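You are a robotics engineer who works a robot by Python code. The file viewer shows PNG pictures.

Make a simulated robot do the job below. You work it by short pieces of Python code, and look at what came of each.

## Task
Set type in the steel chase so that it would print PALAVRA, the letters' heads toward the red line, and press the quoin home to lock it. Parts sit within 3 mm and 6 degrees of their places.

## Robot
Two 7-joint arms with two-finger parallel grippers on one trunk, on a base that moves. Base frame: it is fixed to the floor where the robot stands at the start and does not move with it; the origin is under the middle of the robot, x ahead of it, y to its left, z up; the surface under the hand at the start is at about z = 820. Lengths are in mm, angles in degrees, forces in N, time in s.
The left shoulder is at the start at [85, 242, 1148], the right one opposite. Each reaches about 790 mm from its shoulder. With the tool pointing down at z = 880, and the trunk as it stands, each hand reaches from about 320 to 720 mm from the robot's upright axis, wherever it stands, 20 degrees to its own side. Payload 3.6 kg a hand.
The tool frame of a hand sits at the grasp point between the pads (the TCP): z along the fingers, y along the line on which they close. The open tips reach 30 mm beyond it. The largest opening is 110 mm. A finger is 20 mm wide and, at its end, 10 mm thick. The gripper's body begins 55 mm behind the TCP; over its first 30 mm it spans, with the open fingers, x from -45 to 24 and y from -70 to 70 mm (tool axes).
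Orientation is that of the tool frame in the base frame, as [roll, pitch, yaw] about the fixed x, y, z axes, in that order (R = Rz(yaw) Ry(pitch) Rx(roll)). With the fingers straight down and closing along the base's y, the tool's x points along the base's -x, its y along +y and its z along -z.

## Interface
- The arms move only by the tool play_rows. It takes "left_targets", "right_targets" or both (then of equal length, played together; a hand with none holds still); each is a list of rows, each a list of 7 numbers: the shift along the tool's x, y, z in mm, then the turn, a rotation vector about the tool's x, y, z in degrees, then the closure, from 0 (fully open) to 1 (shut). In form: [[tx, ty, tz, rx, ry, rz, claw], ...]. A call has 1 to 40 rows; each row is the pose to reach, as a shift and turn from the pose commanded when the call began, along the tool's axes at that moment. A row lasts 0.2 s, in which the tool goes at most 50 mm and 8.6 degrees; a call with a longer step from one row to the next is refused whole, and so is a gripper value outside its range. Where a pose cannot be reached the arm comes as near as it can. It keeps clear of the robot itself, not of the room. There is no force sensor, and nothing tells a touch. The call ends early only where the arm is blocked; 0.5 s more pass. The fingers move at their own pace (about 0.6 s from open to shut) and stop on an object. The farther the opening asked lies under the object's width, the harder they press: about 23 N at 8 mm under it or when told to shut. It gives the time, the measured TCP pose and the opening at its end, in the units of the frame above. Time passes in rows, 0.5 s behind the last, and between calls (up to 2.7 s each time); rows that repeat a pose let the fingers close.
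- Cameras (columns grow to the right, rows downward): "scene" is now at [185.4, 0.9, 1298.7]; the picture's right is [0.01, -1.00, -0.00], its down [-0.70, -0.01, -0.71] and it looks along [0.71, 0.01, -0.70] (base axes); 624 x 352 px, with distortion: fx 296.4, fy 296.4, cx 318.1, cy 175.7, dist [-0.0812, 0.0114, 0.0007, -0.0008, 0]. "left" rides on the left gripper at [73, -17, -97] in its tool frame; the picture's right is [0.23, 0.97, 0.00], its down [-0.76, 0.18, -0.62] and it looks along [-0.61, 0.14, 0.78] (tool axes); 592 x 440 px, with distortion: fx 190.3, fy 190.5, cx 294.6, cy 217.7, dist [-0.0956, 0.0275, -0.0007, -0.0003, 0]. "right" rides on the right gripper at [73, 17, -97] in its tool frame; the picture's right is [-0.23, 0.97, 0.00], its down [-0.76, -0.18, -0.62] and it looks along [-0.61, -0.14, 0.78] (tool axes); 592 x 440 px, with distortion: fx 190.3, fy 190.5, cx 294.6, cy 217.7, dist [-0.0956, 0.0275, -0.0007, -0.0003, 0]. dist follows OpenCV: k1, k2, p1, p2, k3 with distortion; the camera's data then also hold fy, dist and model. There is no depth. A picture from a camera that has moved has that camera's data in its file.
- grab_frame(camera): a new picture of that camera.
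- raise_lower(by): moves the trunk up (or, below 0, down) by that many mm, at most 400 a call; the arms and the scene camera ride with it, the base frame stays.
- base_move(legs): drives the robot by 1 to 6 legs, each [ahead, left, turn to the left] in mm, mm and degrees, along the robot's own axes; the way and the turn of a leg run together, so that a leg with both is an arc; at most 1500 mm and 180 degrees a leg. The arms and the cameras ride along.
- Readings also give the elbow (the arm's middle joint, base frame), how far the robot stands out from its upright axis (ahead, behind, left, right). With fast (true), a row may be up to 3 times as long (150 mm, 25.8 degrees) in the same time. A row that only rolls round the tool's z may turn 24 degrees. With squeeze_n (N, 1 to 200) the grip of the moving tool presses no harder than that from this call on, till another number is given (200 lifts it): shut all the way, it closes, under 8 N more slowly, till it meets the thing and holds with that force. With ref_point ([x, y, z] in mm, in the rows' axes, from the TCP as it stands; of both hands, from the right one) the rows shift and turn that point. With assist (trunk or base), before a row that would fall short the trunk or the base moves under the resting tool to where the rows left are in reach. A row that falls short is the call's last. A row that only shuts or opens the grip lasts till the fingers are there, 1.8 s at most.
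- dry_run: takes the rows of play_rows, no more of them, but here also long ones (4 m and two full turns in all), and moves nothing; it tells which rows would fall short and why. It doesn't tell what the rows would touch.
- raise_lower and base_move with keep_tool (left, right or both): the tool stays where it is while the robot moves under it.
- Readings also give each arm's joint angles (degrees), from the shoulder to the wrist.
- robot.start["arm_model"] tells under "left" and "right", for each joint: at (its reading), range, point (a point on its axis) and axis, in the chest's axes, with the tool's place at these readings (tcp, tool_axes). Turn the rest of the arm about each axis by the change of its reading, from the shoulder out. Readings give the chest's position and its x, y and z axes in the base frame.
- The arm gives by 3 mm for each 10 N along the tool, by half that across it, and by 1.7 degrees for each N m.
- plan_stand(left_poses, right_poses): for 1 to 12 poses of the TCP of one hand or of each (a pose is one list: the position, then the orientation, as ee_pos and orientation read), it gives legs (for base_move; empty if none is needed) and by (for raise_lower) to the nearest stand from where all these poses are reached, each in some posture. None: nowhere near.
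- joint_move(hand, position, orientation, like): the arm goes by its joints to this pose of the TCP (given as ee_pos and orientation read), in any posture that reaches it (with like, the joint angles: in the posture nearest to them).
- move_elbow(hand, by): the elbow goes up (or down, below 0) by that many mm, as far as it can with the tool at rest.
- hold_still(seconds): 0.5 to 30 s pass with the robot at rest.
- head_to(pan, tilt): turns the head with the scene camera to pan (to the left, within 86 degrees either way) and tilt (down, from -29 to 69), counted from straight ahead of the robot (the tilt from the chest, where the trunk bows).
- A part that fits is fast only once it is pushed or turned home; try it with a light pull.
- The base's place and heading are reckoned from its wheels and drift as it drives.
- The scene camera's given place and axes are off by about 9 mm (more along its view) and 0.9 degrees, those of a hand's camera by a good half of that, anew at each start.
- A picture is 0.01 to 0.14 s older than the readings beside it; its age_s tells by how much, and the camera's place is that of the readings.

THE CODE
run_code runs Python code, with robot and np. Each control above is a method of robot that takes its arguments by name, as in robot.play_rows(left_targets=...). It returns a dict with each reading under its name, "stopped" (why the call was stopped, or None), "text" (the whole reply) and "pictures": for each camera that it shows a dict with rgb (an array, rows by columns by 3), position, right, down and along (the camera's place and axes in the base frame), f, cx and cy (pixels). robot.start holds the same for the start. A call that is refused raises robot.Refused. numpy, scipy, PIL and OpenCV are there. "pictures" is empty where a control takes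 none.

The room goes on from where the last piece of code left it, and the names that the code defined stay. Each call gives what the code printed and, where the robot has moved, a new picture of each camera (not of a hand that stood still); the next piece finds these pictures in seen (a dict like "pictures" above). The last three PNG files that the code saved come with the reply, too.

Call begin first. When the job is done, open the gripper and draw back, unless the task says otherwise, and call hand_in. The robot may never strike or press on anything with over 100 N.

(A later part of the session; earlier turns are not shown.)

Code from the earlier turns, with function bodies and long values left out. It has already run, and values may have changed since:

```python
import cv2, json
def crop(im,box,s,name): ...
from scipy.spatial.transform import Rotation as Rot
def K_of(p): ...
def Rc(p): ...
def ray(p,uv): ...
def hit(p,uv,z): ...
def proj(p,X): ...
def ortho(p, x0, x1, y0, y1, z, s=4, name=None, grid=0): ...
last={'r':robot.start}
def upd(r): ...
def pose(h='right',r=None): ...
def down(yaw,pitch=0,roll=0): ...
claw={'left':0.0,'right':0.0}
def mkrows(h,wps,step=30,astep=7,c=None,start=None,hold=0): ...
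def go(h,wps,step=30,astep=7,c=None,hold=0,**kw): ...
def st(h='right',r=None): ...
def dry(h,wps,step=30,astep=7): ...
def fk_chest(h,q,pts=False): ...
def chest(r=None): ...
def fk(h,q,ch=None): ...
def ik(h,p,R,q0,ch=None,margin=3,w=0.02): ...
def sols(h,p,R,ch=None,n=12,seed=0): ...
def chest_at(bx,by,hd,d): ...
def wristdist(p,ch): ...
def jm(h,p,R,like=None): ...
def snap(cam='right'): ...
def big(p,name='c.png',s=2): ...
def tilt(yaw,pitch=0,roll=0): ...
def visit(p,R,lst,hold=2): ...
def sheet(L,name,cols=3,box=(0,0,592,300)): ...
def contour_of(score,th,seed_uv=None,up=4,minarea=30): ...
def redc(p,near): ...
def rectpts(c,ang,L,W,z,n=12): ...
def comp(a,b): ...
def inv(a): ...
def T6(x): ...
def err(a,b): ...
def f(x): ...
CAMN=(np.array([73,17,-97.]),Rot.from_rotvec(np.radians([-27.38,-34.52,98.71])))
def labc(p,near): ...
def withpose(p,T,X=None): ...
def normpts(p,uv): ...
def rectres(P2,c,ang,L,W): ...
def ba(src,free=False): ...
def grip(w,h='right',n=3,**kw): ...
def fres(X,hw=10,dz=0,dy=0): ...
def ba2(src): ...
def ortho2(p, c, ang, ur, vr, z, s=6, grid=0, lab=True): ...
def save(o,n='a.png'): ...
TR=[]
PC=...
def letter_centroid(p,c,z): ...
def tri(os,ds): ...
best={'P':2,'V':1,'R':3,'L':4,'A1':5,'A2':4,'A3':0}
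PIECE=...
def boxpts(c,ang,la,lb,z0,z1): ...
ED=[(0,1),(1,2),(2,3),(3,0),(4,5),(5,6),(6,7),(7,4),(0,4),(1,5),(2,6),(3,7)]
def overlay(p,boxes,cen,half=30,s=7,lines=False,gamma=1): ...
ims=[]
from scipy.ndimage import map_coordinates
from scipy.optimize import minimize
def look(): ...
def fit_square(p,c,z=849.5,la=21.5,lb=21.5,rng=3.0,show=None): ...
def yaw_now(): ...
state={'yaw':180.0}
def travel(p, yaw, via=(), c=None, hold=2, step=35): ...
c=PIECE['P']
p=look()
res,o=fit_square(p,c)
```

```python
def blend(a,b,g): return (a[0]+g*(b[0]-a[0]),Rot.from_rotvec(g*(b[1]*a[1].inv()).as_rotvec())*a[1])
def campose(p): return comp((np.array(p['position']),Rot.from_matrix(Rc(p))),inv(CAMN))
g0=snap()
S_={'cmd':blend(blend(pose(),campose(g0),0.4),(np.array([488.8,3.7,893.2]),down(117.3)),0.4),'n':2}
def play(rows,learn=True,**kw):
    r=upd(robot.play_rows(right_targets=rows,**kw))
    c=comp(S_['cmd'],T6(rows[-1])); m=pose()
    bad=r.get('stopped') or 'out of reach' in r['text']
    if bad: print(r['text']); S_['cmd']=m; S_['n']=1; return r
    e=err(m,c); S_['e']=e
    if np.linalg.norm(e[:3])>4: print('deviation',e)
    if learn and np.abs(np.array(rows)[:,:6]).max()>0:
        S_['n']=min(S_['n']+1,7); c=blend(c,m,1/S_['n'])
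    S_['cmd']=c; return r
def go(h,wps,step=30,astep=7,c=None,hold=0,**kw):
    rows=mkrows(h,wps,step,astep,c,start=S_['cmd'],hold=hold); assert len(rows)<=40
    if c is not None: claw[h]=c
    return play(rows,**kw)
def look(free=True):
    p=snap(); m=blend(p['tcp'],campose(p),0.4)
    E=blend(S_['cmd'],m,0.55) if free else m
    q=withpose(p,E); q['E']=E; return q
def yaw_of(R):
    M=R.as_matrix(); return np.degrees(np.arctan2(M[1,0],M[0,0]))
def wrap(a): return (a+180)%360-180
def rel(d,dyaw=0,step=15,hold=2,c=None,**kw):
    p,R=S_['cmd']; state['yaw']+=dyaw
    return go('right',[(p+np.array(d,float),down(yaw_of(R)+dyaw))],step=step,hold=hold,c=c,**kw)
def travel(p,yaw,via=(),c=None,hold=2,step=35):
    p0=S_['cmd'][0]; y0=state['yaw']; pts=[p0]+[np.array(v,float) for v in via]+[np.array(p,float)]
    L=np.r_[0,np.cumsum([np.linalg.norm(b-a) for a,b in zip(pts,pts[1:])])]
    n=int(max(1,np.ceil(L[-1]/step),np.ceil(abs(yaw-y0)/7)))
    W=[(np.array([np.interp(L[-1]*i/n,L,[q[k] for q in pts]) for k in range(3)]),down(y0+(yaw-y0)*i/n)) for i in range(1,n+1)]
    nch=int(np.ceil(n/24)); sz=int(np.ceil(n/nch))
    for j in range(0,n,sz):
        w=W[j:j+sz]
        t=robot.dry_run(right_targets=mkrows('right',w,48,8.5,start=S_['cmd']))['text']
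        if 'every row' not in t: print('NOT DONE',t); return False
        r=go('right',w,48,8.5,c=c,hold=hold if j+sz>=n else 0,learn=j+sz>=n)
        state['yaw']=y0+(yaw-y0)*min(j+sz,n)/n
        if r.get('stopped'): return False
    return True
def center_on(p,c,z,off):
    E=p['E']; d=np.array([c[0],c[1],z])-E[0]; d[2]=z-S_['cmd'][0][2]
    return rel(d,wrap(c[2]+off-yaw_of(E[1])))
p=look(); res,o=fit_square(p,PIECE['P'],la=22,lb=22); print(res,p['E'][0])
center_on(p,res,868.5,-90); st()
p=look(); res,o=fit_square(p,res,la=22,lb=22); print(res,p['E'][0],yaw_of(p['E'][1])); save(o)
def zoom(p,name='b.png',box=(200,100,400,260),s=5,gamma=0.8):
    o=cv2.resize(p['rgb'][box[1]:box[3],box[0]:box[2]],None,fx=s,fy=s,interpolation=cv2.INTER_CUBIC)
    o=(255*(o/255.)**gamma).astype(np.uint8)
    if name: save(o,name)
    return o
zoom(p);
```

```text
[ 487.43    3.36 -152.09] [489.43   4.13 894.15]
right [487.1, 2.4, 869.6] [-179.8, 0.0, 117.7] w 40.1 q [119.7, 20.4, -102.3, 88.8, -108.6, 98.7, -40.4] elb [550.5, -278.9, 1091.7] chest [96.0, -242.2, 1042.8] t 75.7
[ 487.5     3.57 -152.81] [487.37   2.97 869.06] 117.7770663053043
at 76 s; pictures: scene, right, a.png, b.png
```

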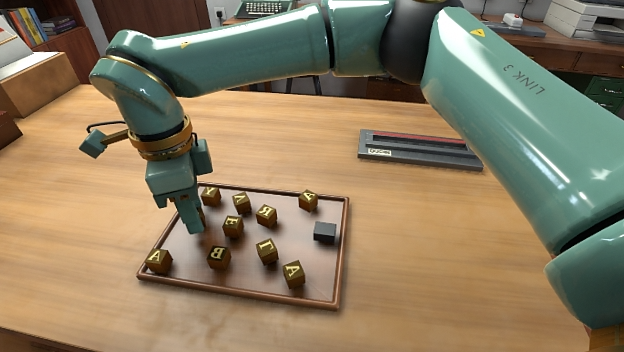

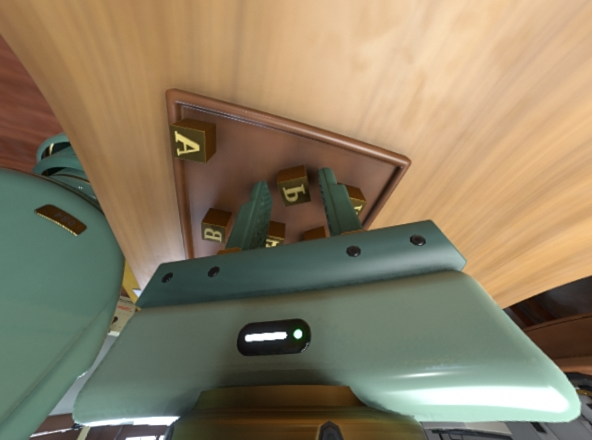

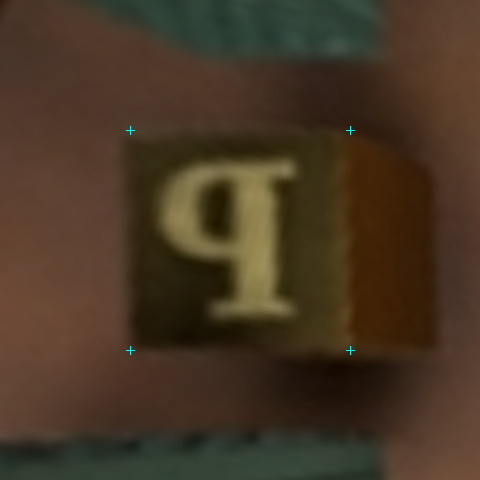

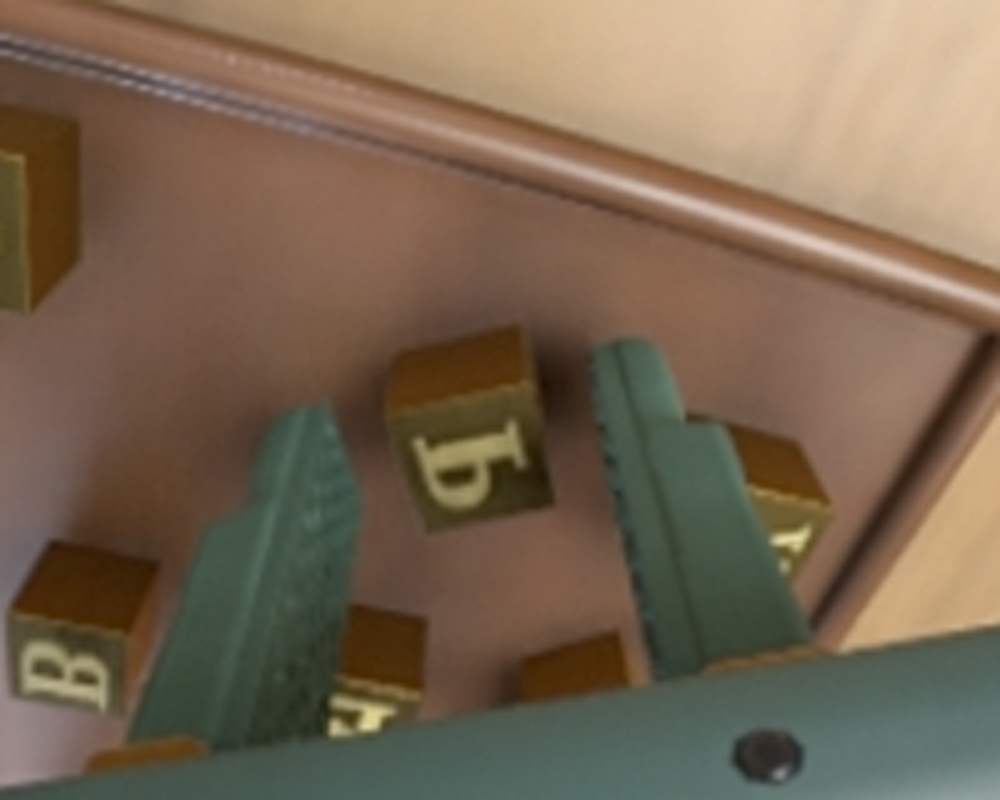

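```python
grip(0,n=8,squeeze_n=4); print(last['r']['right_width'])
grip(0,n=4,squeeze_n=200); print(last['r']['right_width'])
p1=look(); r1,o1=fit_square(p1,res,la=22,lb=22); print(r1,p1['E'][0])
rel([0,0,45]); st()
p2=look(); zoom(p2)
def inhand(p,zt,la=22,lb=22):
    # top face in tool frame; virtual upright frame with TCP at origin, yaw 0
    q=withpose(p,(np.zeros(3),down(0)))
    return fit_square(q,(0,0,90),z=-zt,la=la,lb=lb)
for p in(p1,p2):
    a,o=inhand(p,19.5); print(a)
save(o)
s=seen['scene']; print(s['position'])
```

```text
21.6
21.2
[ 487.07    3.05 -153.39] [487.59   3.2  869.1 ]
right [487.8, 2.5, 912.9] [-179.9, -0.1, 117.8] w 21.2 q [124.6, 20.2, -101.2, 87.9, -106.2, 103.1, -43.4] elb [543.4, -281.5, 1116.7] chest [96.2, -242.0, 1042.8] t 80.9
[ 0.15  0.45 88.88]
[ 0.27  0.95 86.98]
[ 220.6 -205.4 1188.6]
at 81 s; pictures: scene, right, b.png, a.png
```

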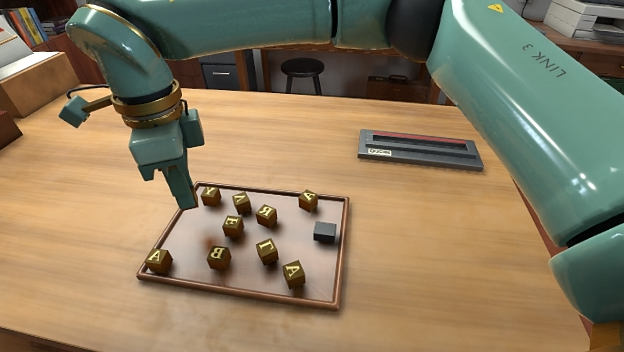

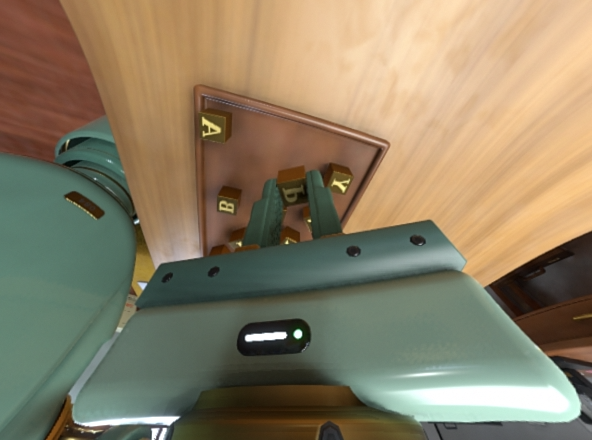

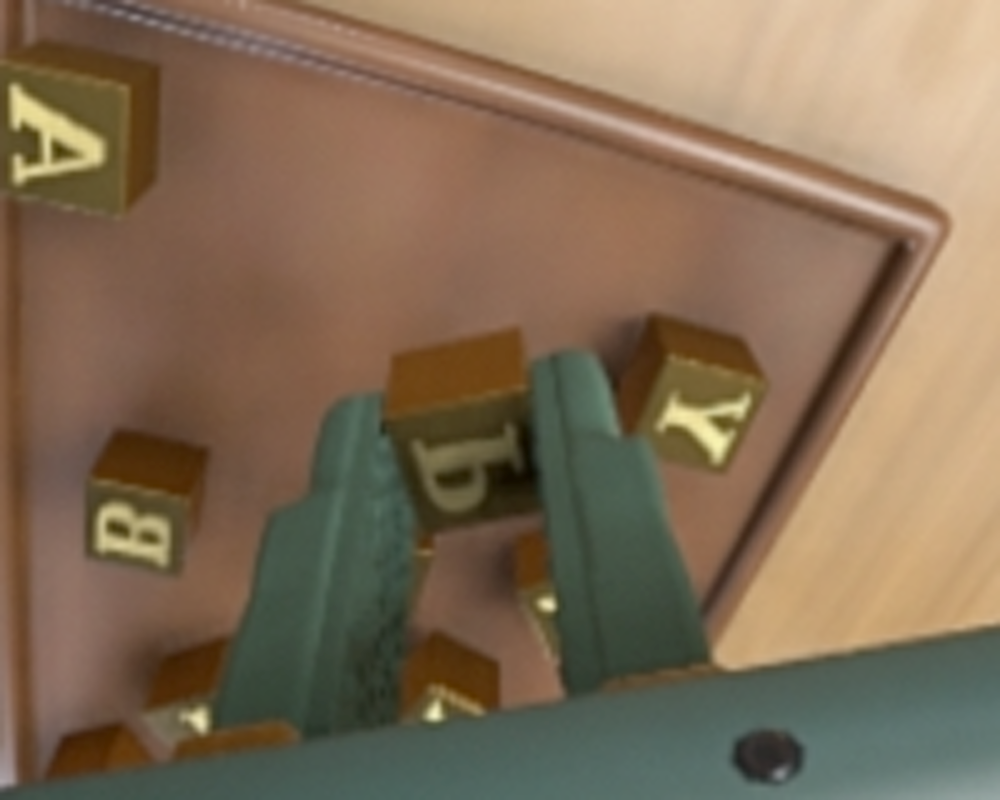

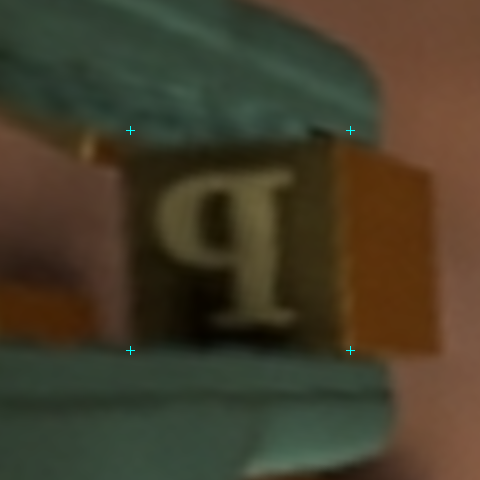

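```python
ok=travel([450,-220,1070],0,via=[[488,-20,960]]); st()
w=[([430,-220,1085],tilt(0,22))]
t=robot.dry_run(right_targets=mkrows('right',w,start=S_['cmd']))['text']; print(t)
if 'every' in t: go('right',w,hold=2)
upd(robot.head_to(pan=-44,tilt=25))
s=robot.grab_frame(camera='scene')['pictures']['scene']
E=S_['cmd']; cen=E[0]+E[1].apply([0,0,32])
B=np.array([E[0]+E[1].apply([a*10.8,b*10.8,z]) for z in(19.5,44.5) for a,b in((1,1),(1,-1),(-1,-1),(-1,1))])
save(overlay(s,[],cen,45,10,gamma=.8)); print(proj(s,B))
```

```text
right [451.4, -220.1, 1069.5] [-179.7, -0.2, 0.1] w 21.2 q [143.8, 52.9, -86.2, 121.5, -102.3, 132.8, 66.6] elb [546.4, -477.7, 1168.4] chest [95.3, -244.6, 1045.5] t 85.1
every row is in reach
[[315.84 244.71]
 [290.44 245.47]
 [289.16 253.4 ]
 [316.92 252.54]
 [316.39 273.07]
 [291.23 273.92]
 [290.05 284.32]
 [317.51 283.37]]
at 88 s; pictures: scene, right, a.png
```

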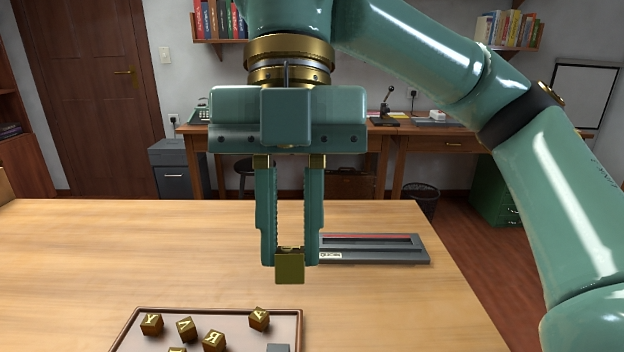

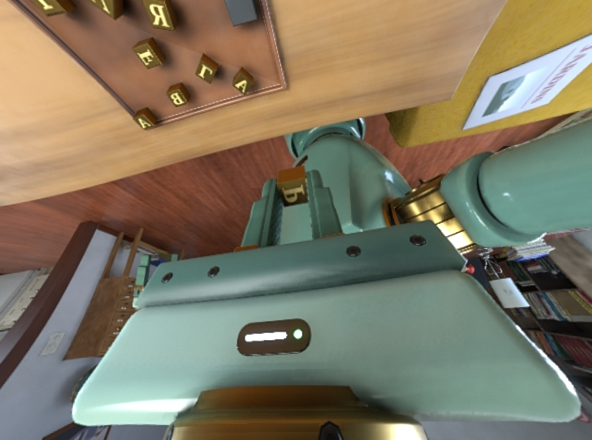

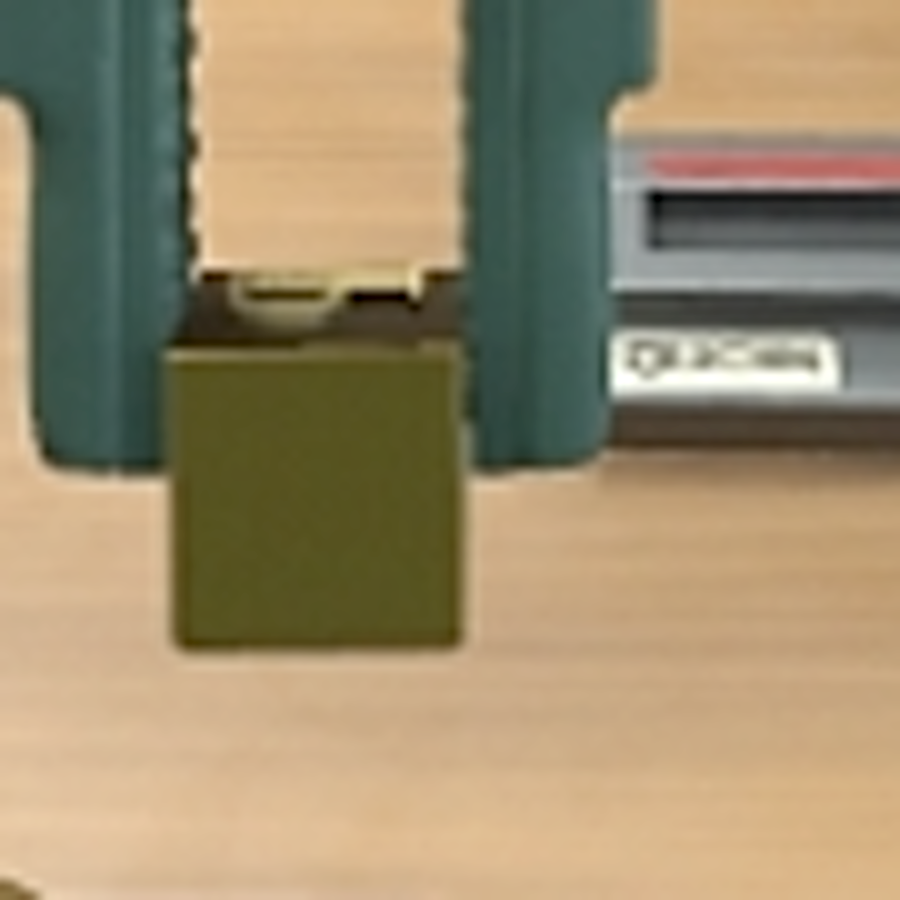

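```python
upd(robot.head_to(pan=-45,tilt=36))
go('right',[([470,-230,1060],down(0))],hold=0,learn=False)
CHASE=np.array([750.05,-354.42,-2.36]); ZW=842.0; AS=-17.3
def cw(a,b,C=None):
    C=CHASE if C is None else C; t=np.radians(C[2])
    return np.array([C[0]+a*np.cos(t)-b*np.sin(t),C[1]+a*np.sin(t)+b*np.cos(t)])
def wc(xy,C=None):
    C=CHASE if C is None else C; t=np.radians(C[2]); d=np.array(xy)[...,:2]-C[:2]
    return np.stack([d[...,0]*np.cos(t)+d[...,1]*np.sin(t),-d[...,0]*np.sin(t)+d[...,1]*np.cos(t)],-1)
def stripe(p,C=None,z=None,verbose=True):
    C=CHASE if C is None else C; z=z or ZW; s=5
    o=ortho2(p,C,C[2],(-10,10),(-105,105),z,s).astype(np.float32)
    sc=(o[...,0]-(o[...,1]+o[...,2])/2); red=(o[...,0]>1.35*o[...,1])&(o[...,2]>0.7*o[...,1])&(sc>30)
    A=10-np.arange(o.shape[0])/s; Bv=105-np.arange(o.shape[1])/s
    rows=[]
    for j in range(o.shape[1]):
        if red[:,j].sum()<3*s: continue
        k=np.where(red[:,j])[0]; v=sc[:,j]; pk=v[k].max(); m=k[np.argmax(v[k])]
        i0=m
        while i0>0 and v[i0]>pk/2-3: i0-=1
        i1=m
        while i1<len(v)-1 and v[i1]>pk/2-3: i1+=1
        if i0<6 or i1>len(v)-7: continue
        th=pk/2-3
        e0=i0+(th-v[i0])/(v[i0+1]-v[i0]); e1=i1-(th-v[i1])/(v[i1-1]-v[i1])
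        nb=o[[i0-5,i1+5],j]; grey=np.all(nb[:,2]>0.97*nb[:,1]-3) and np.all(nb.sum(1)>30)
        rows.append((Bv[j],10-(e0+e1)/2/s,(e1-e0)/s,pk,grey))
    R_=np.array(rows)
    if len(R_)<10: print('no stripe'); return None
    G=R_[(R_[:,4]>0)&(abs(R_[:,2]-6.2)<1.0)&(abs(R_[:,0])<91)]
    prof=sc[np.abs(A-np.median(R_[:,1]))<1.5].mean(0); ends=[]
    for sg in(1,-1):
        j=np.argmin(abs(Bv-sg*86)); ref=prof[j]; e=None
        if ref>30:
            while 0<j<len(Bv)-1 and prof[j]>ref/2-3: j-=sg
            jj=int(np.clip(j-sg*10,0,len(Bv)-1)); px=o[50,jj]
            if px[2]>0.97*px[1]-3 and px.sum()>30: e=Bv[j]-sg*((ref/2-3-prof[j])/(prof[j+sg]-prof[j]))/s
        ends.append(e)
    out={'G':G,'ends':ends}
    if len(G)>5:
        k=np.polyfit(G[:,0],G[:,1],1); out['k']=k
        if verbose: print('stripe b',G[:,0].min().round(1),G[:,0].max().round(1),'n',len(G),'a0 %.2f dang %.2f'%(k[1],-np.degrees(k[0])),'mean a %.2f'%G[:,1].mean(),'w %.2f'%G[:,2].mean(),'rms %.2f'%np.std(G[:,1]-np.polyval(k,G[:,0])),'ends',[None if e is None else round(float(e),2) for e in ends])
    return out
def chview(p,br=(-125,125),ar=(-50,15),s=6,z=None,marks=True):
    o=ortho2(p,CHASE,CHASE[2],ar,br,z or ZW,s,10)
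    if marks:
        for a in(-6,-28.6):
            for b in np.arange(-92.7,93,185.4/12): cv2.drawMarker(o,(int(round((br[1]-b)*s)),int(round((ar[1]-a)*s))),(255,255,0),cv2.MARKER_CROSS,7,1)
    return o
xy=cw(AS-12,-15)
travel([*xy,915],-92.36,via=[[640,-330,990]]); st()
p=look(); so=stripe(p); save(chview(p))
```

```text
right [719.6, -366.3, 914.2] [-179.8, 0.0, -92.2] w 21.2 q [123.6, 78.9, -97.3, 92.6, -128.6, 121.7, 105.3] elb [533.3, -584.5, 1061.7] chest [95.5, -244.4, 1045.5] t 93.3
stripe b -90.8 90.6 n 401 a0 0.63 dang -0.02 mean a 0.62 w 5.71 rms 0.05 ends [92.59, -93.48]
at 93 s; pictures: scene, right, a.png
```

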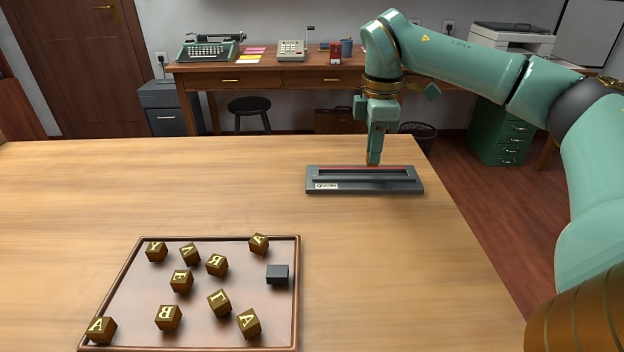

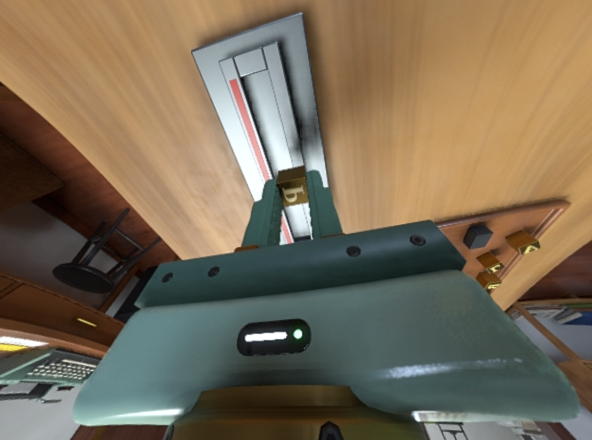

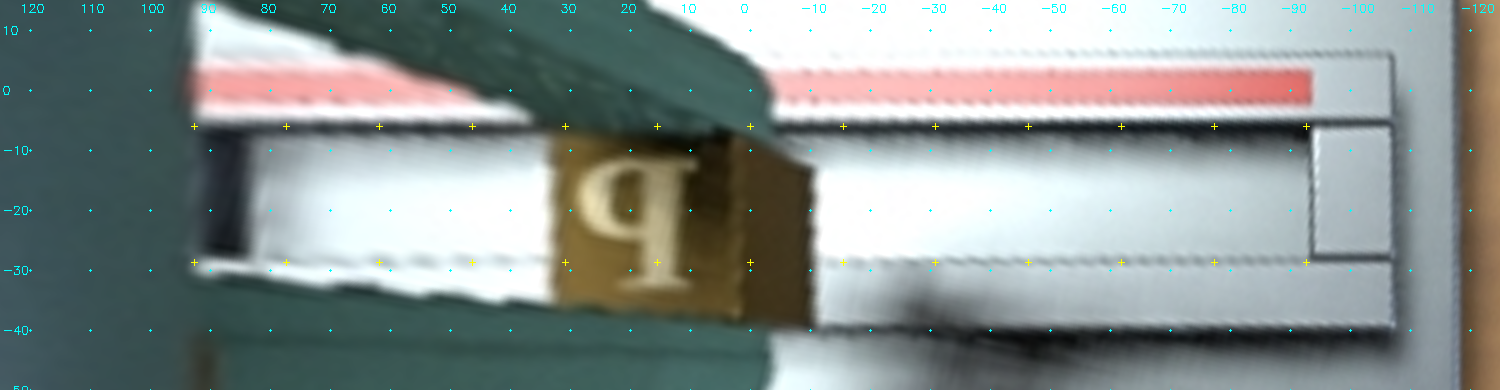

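```python
def handview(p,z,s=12,H=18):
    q=withpose(p,(np.zeros(3),down(0)))
    o=ortho2(q,(0,0),90,(-H,H),(-H,H),-z,s,0); o=(255*(o/255.)**0.7).astype(np.uint8)
    for sa in(1,-1):
        for sb in(1,-1): cv2.drawMarker(o,(int(round((H-sb*10.8)*s)),int(round((H-sa*10.8)*s))),(0,255,255),cv2.MARKER_CROSS,9,1)
    return o
save(np.hstack([handview(p,19.5),handview(p,42)]),'b.png')
CHASE[:2]=cw(0.4,-0.4)
BP=-92.7+10.8
travel([*cw(AS,BP+3),891],-92.36); st()
p=look(); so=stripe(p); print('tcp in chase',wc(p['E'][0]),p['E'][0][2],yaw_of(p['E'][1])); save(chview(p,(-125,-35),s=12))
```

```text
right [729.8, -432.9, 890.3] [-179.8, -0.1, -92.1] w 21.2 q [121.5, 86.6, -97.6, 90.7, -129.4, 118.6, 97.3] elb [509.0, -617.3, 1046.6] chest [95.6, -244.3, 1045.5] t 94.2
stripe b -29.8 2.0 n 157 a0 -0.07 dang -0.47 mean a -0.19 w 5.74 rms 0.04 ends [None, -92.19]
tcp in chase [-16.97 -78.85] 890.63636200445 -92.22373292708116
at 94 s; pictures: scene, right, b.png, a.png
```

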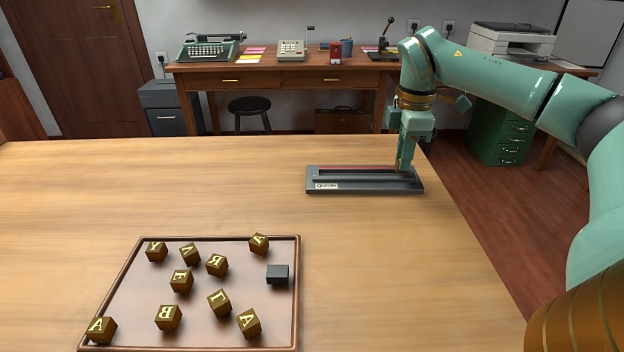

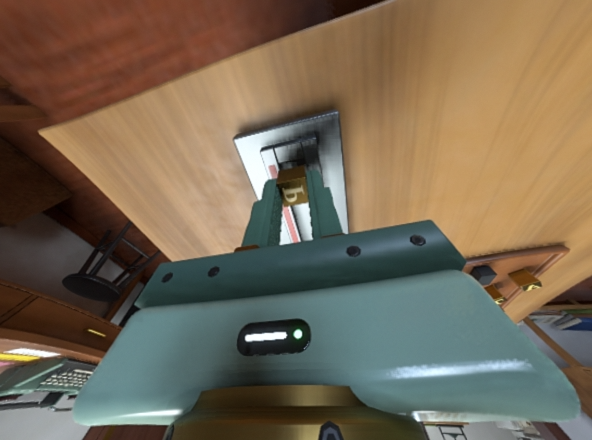

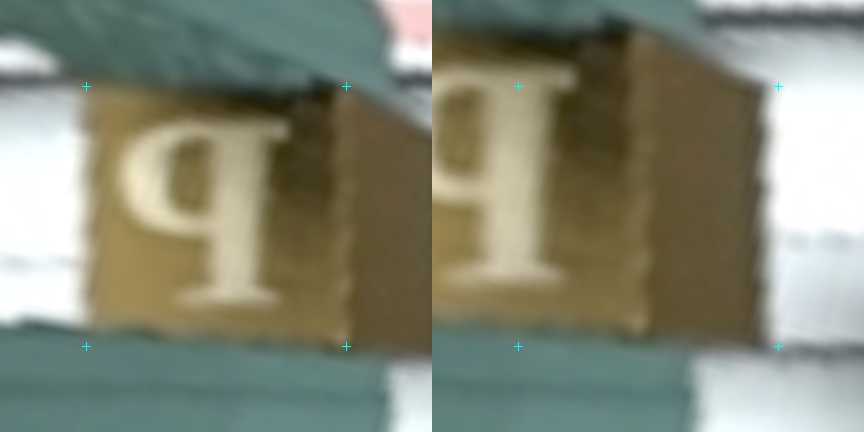

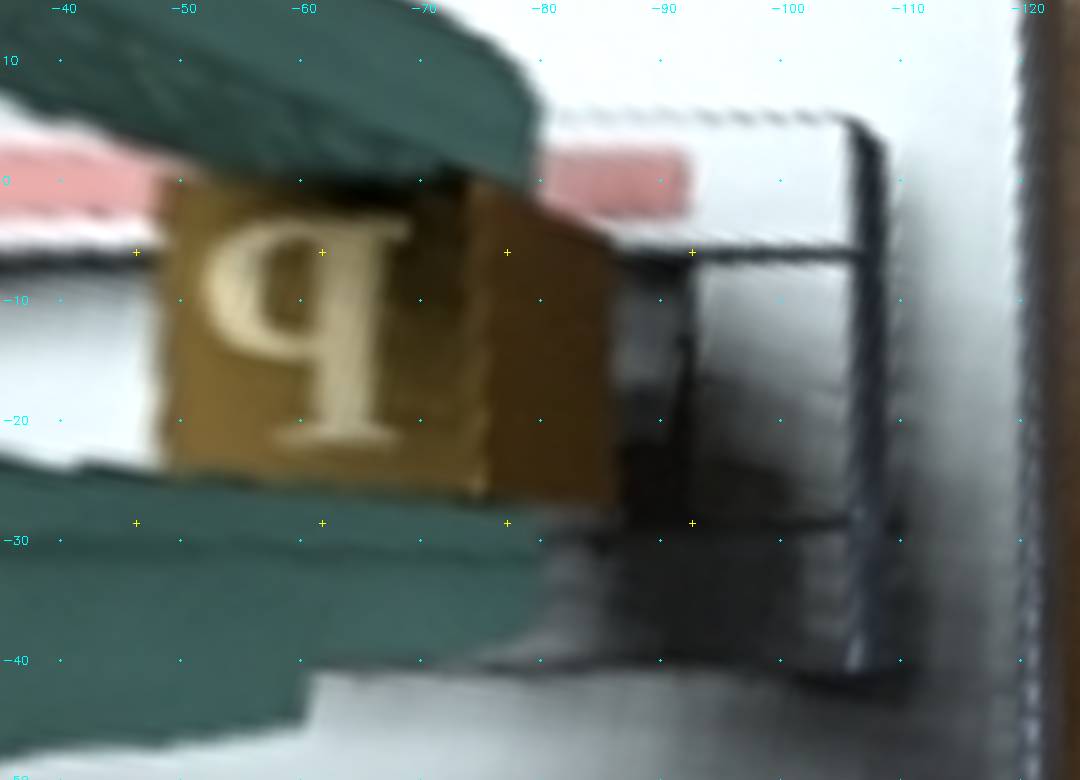

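```python
def crel(da=0,db=0,dz=0,dyaw=0,**kw):
    d=cw(da,db)-CHASE[:2]; return rel([d[0],d[1],dz],dyaw,**kw)
def report(p,br=None,name='a.png'):
    so=stripe(p); t=wc(p['E'][0]); print('tcp in chase',t,'z %.2f yaw %.2f'%(p['E'][0][2],yaw_of(p['E'][1])),'read',p['tcp'][0],'cmd',S_['cmd'][0],'w',p['w'])
    if so and 'k' in so:
        G=so['G']; near=G[np.argsort(abs(G[:,0]-t[1]))[:120]]; a=t[0]-near[:,1].mean(); print('a rel stripe %.2f (want %.2f)'%(a,AS)); so['a']=a
    b=round(t[1]/10)*10; save(chview(p,br or (b-45,b+45),s=12),name)
    return so
crel(-0.5,0,-5.5)
p=look(); so=report(p)
```

```text
stripe b -89.4 -3.4 n 169 a0 0.49 dang -0.06 mean a 0.46 w 5.63 rms 0.04 ends [None, -92.11]
tcp in chase [-16.9 -78.3] z 885.37 yaw -92.18 read [ 731.3 -431.8  885.7] cmd [ 729.66 -432.77  885.44] w 21.2
a rel stripe -17.34 (want -17.30)
at 95 s; pictures: scene, right, a.png
```

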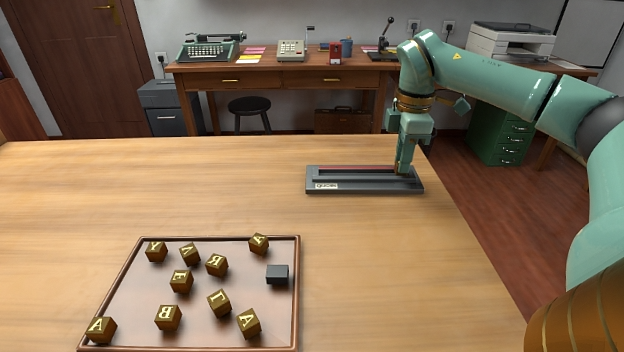

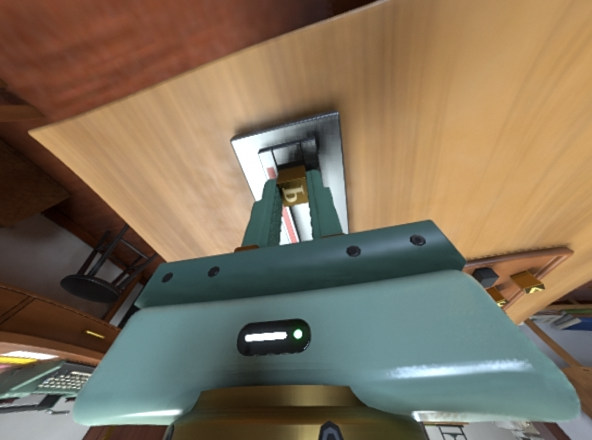

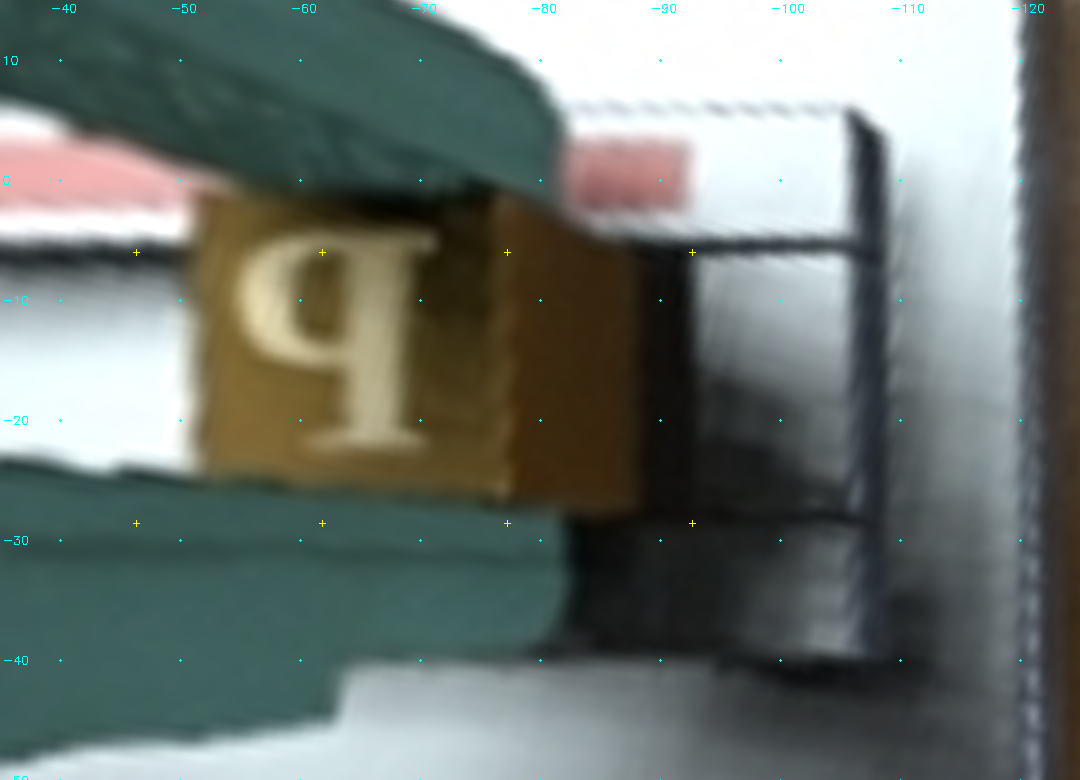

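```python
crel(0,0,-7,step=2.5,learn=False)
p=look(); so=report(p); save(np.hstack([handview(p,19.5),handview(p,40)]),'b.png'); print(S_['e'])
```

```text
stripe b -90.4 -11.8 n 127 a0 0.71 dang -0.07 mean a 0.68 w 5.67 rms 0.04 ends [None, None]
tcp in chase [-17.28 -79.02] z 877.92 yaw -92.20 read [ 730.1 -433.7  877.4] cmd [ 729.66 -432.77  878.44] w 21.2
a rel stripe -17.96 (want -17.30)
[ 0.44 -0.93 -1.04 -0.11 -0.3   0.19]
at 96 s; pictures: scene, right, a.png, b.png
```

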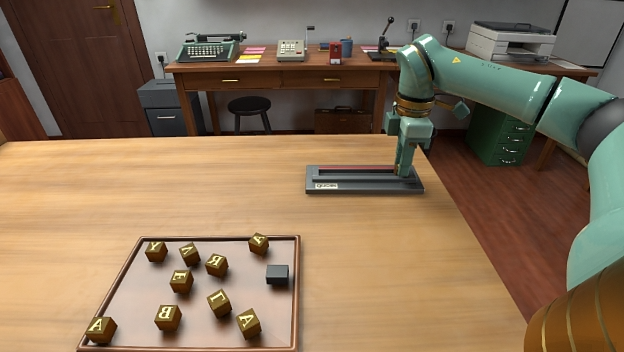

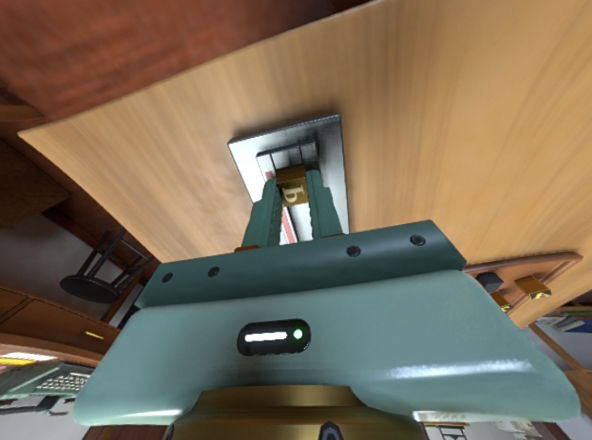

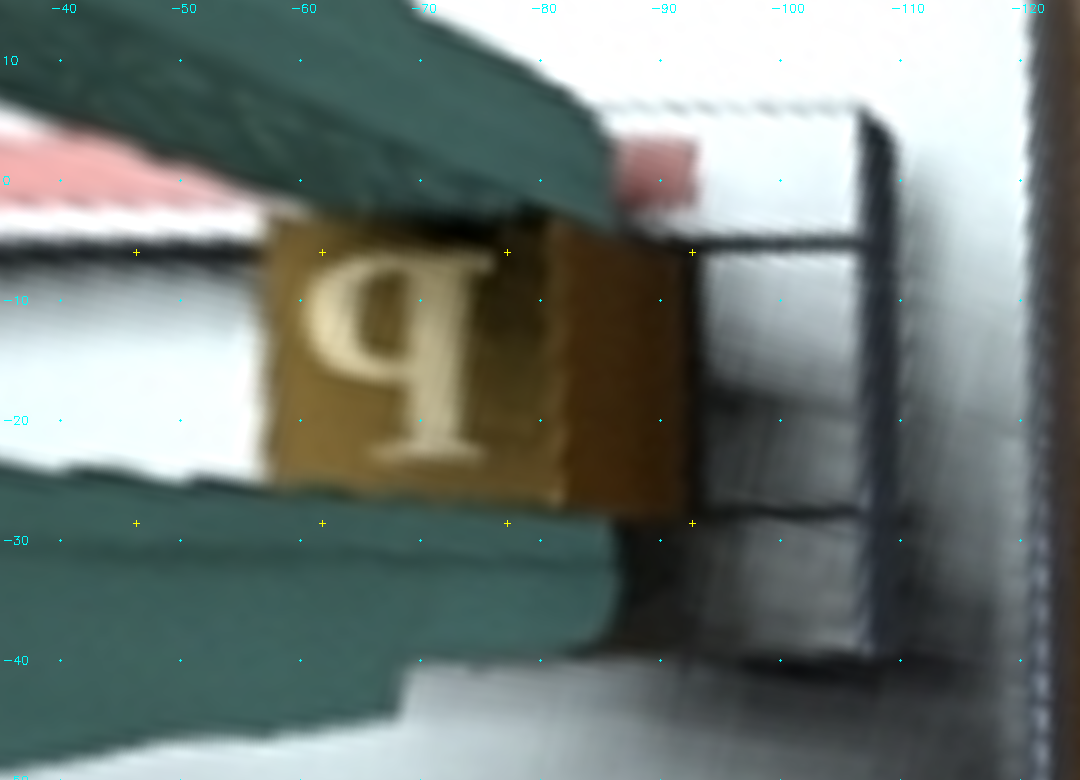

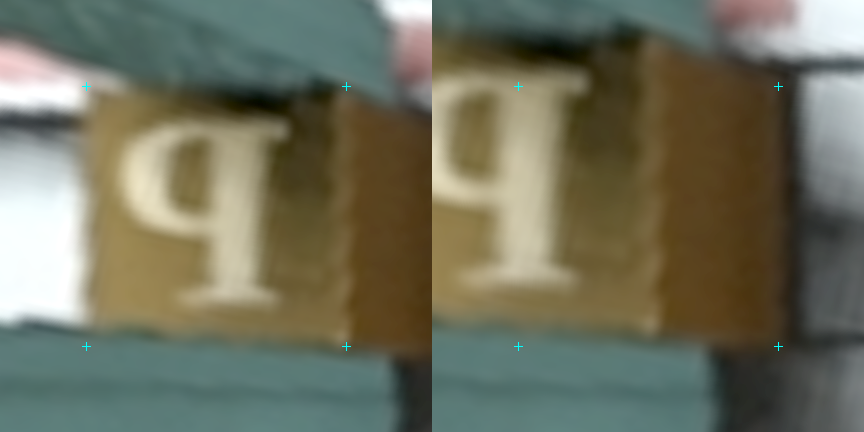

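```python
def motion(p,q,zrel):
    # true hand shift between two pictures, from the plane zrel below the TCP (virtual frame yaw 0)
    O=[]
    for x in(p,q):
        o=ortho2(withpose(x,(np.zeros(3),down(0))),(0,0),0,(-60,90),(-90,90),-zrel,3); O.append(o)
    m=~((O[0][...,1].astype(int)>O[0][...,0].astype(int)+12)&(O[0][...,1]>O[0][...,2]))&(O[0].sum(2)>10)
    m[int((90-15)*3):,int((90-42)*3):int((90+42)*3)]=False
    m=cv2.erode(m.astype(np.uint8),np.ones((13,13)))
    G=[]
    for o in O:
        g=np.log(cv2.cvtColor(o,cv2.COLOR_RGB2GRAY).astype(np.float32)+10); G.append(cv2.GaussianBlur(g,(0,0),1.5)-cv2.GaussianBlur(g,(0,0),8))
    W=np.eye(2,3,dtype=np.float32)
    cc,W=cv2.findTransformECC(G[0],G[1],W,cv2.MOTION_AFFINE,(3,100,1e-6),m,1)
    sc=np.sqrt(np.linalg.det(W[:,:2])); c=np.array([(90+16.74)*3,(90-72.55)*3,1]); d=(W@c-c[:2])/3
    return np.array([d[1],d[0],(zrel+104.3)*(1/sc-1)]),cc
seq=[p]
for d in((0.5,-3.1,0),(0,0,-1.5),(0,0,-1.5),(0,0,-1.5)):
    crel(*d,step=2,learn=False); seq.append(look()); print(d,S_['cmd'][0],S_['e'][:3],motion(seq[-2],seq[-1],S_['cmd'][0][2]-838))
p=seq[-1]; so=report(p); save(np.hstack([handview(x,19.5) for x in seq[1:]]),'b.png')
```

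```text
(0.5, -3.1, 0) [ 730.03 -435.88  878.44] [-0.83  1.98  0.66] (array([ 2.15,  0.69, -1.1 ]), 0.9409432453778035)
(0, 0, -1.5) [ 730.03 -435.88  876.94] [ 0.07 -0.22 -0.84] (array([ 0.1 , -0.1 , -1.45]), 0.9779718002562827)
(0, 0, -1.5) [ 730.03 -435.88  875.44] [ 0.17 -0.12  0.56] (array([ 0.03, -0.07, -0.  ]), 0.995100621687483)
(0, 0, -1.5) [ 730.03 -435.88  873.94] [-0.13 -0.02  2.16] (array([-0.1 , -0.14,  0.14]), 0.988585948906537)
stripe b -38.0 -17.2 n 105 a0 -0.12 dang 0.04 mean a -0.10 w 5.58 rms 0.03 ends [None, None]
tcp in chase [-17.4  -81.63] z 875.07 yaw -92.22 read [ 729.9 -435.9  876.1] cmd [ 730.03 -435.88  873.94] w 21.2
a rel stripe -17.29 (want -17.30)
at 99 s; pictures: scene, a.png, b.png
```

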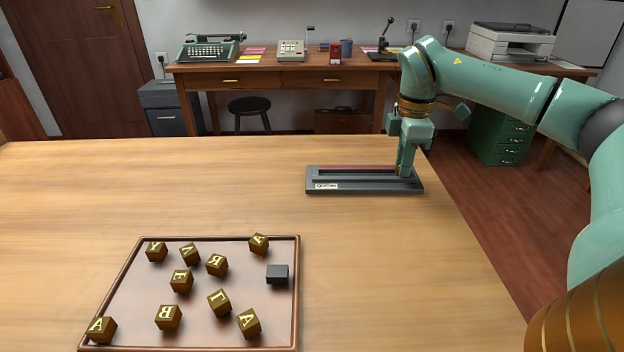

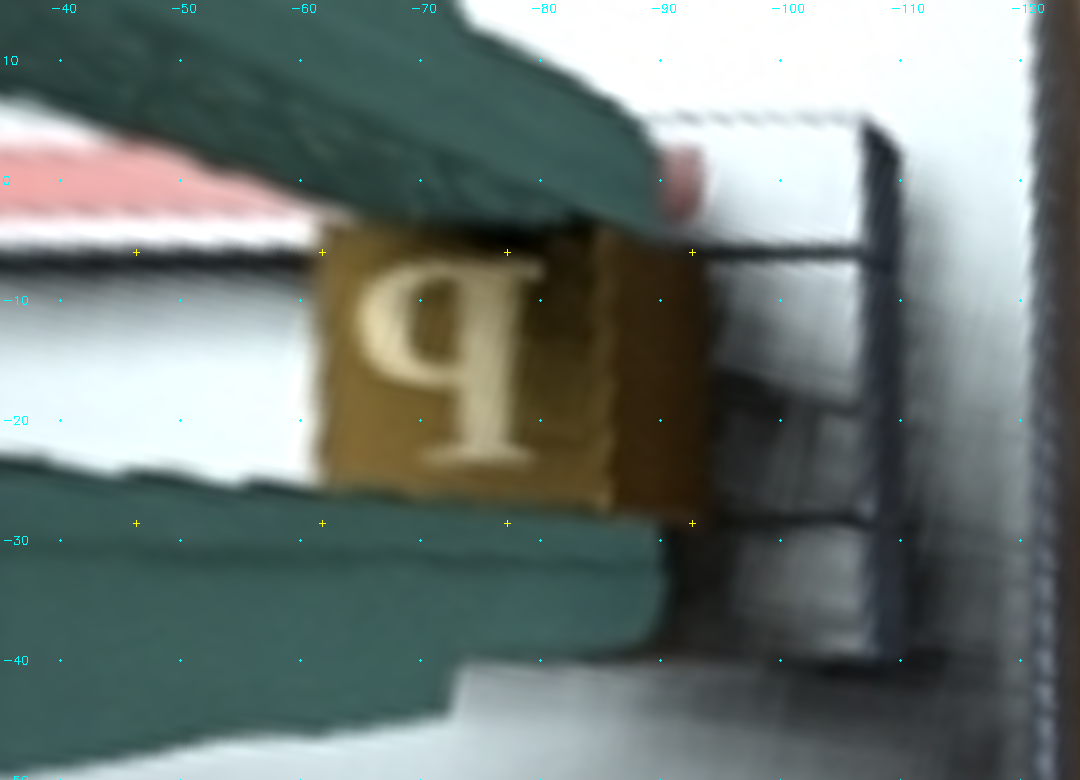

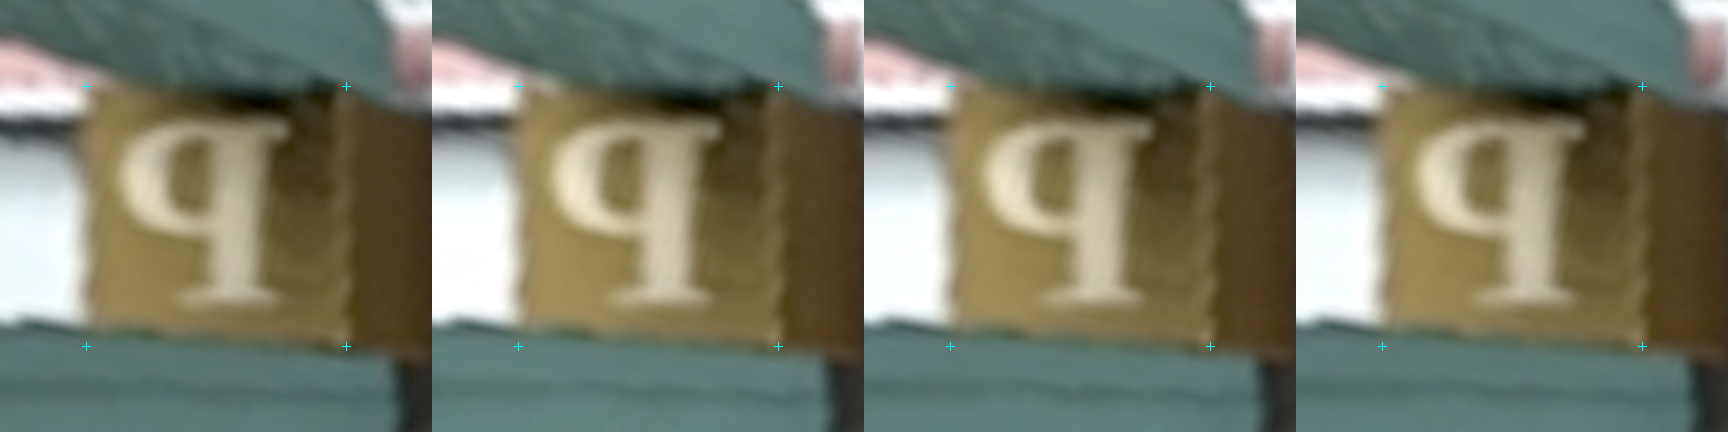

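```python
crel(0,0,2.3,learn=False,hold=0)
grip(34); crel(0,0,25,hold=0,learn=False)
travel([*cw(AS,-10),915],-92.36)
p=look(); so=stripe(p)
o1=chview(p); o2=chview(p,z=857); save(np.vstack([o1,o2]))
r_,o=fit_square(p,(*cw(AS,BP),CHASE[2]),z=857,la=21.6,lb=21.6); print(wc(r_[:2]),r_[2]-CHASE[2]); save(o,'b.png')
```

```text
stripe b -68.2 90.8 n 464 a0 0.03 dang -0.02 mean a 0.03 w 5.61 rms 0.06 ends [93.35, -92.47]
[-17.92 -80.52] 6.43826235391387e-05
at 102 s; pictures: scene, right, a.png, b.png
```

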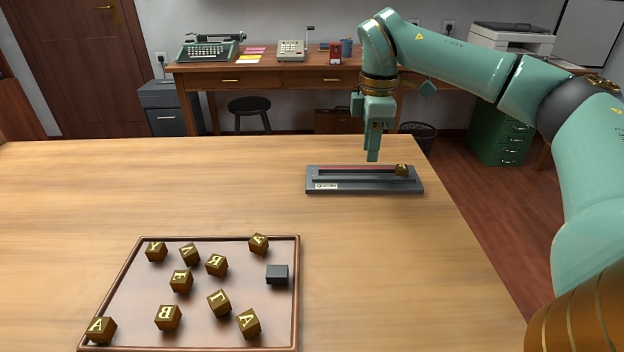

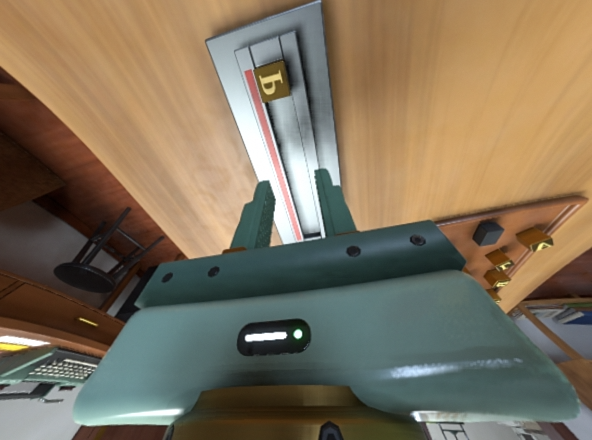

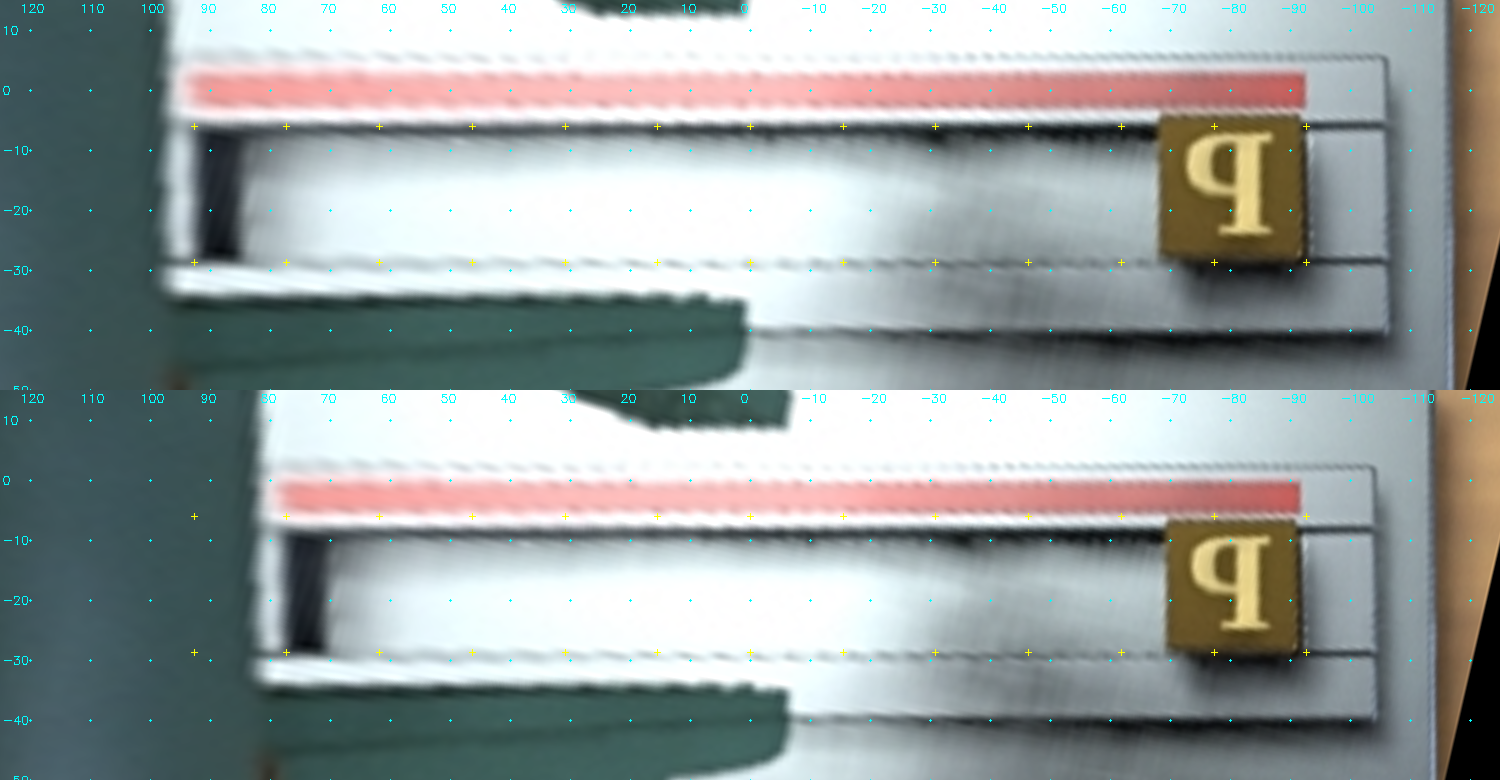

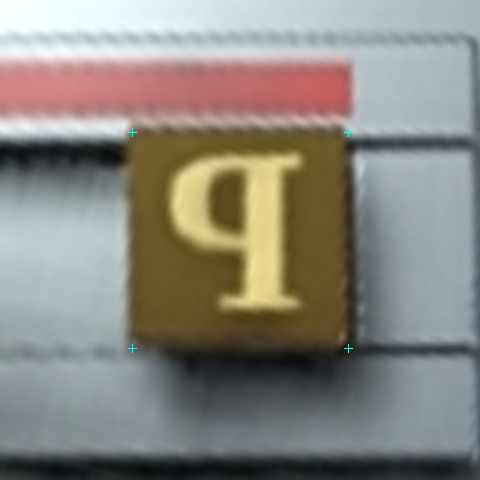

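```python
ZG=869.0
def hover_pick(k,yaw,off,z=892,la=22,lb=22,zt=849.5,w=40):
    c=PIECE[k]
    cl=1-w/110
    ok=travel([c[0],c[1],920],yaw,c=cl,hold=0) and travel([c[0],c[1],z],yaw)
    assert ok
    p=look(); res,o=fit_square(p,c,z=zt,la=la,lb=lb); print('prior',c,'fit',res,'E',p['E'][0]); 
    return p,res,o
def descend(p,res,off,zg=ZG,la=22,lb=22,zt=849.5):
    center_on(p,res,zg,off)
    p=look(); r2,o=fit_square(p,res,z=zt,la=la,lb=lb); E=p['E']
    print('low fit',r2,'E',E[0],'in tool',E[1].inv().apply(np.r_[r2[:2],zt]-E[0]),'dyaw %.2f'%wrap(r2[2]+off-yaw_of(E[1])))
    return p,r2,o
p,res,o=hover_pick('A3',63.7-90,-90)
assert np.linalg.norm(res[:2]-PIECE['A3'][:2])<3
p,res,o2=descend(p,res,-90); save(np.hstack([o,o2]))
```

```text
prior (548.3, -159.6, 63.7) fit [ 548.56 -159.42   61.05] E [ 548.02 -160.07  892.64]
low fit [ 548.31 -159.24   61.82] E [ 548.43 -158.58  869.21] in tool [ 0.26  0.63 19.71] dyaw 0.75
at 107 s; pictures: scene, right, a.png
```

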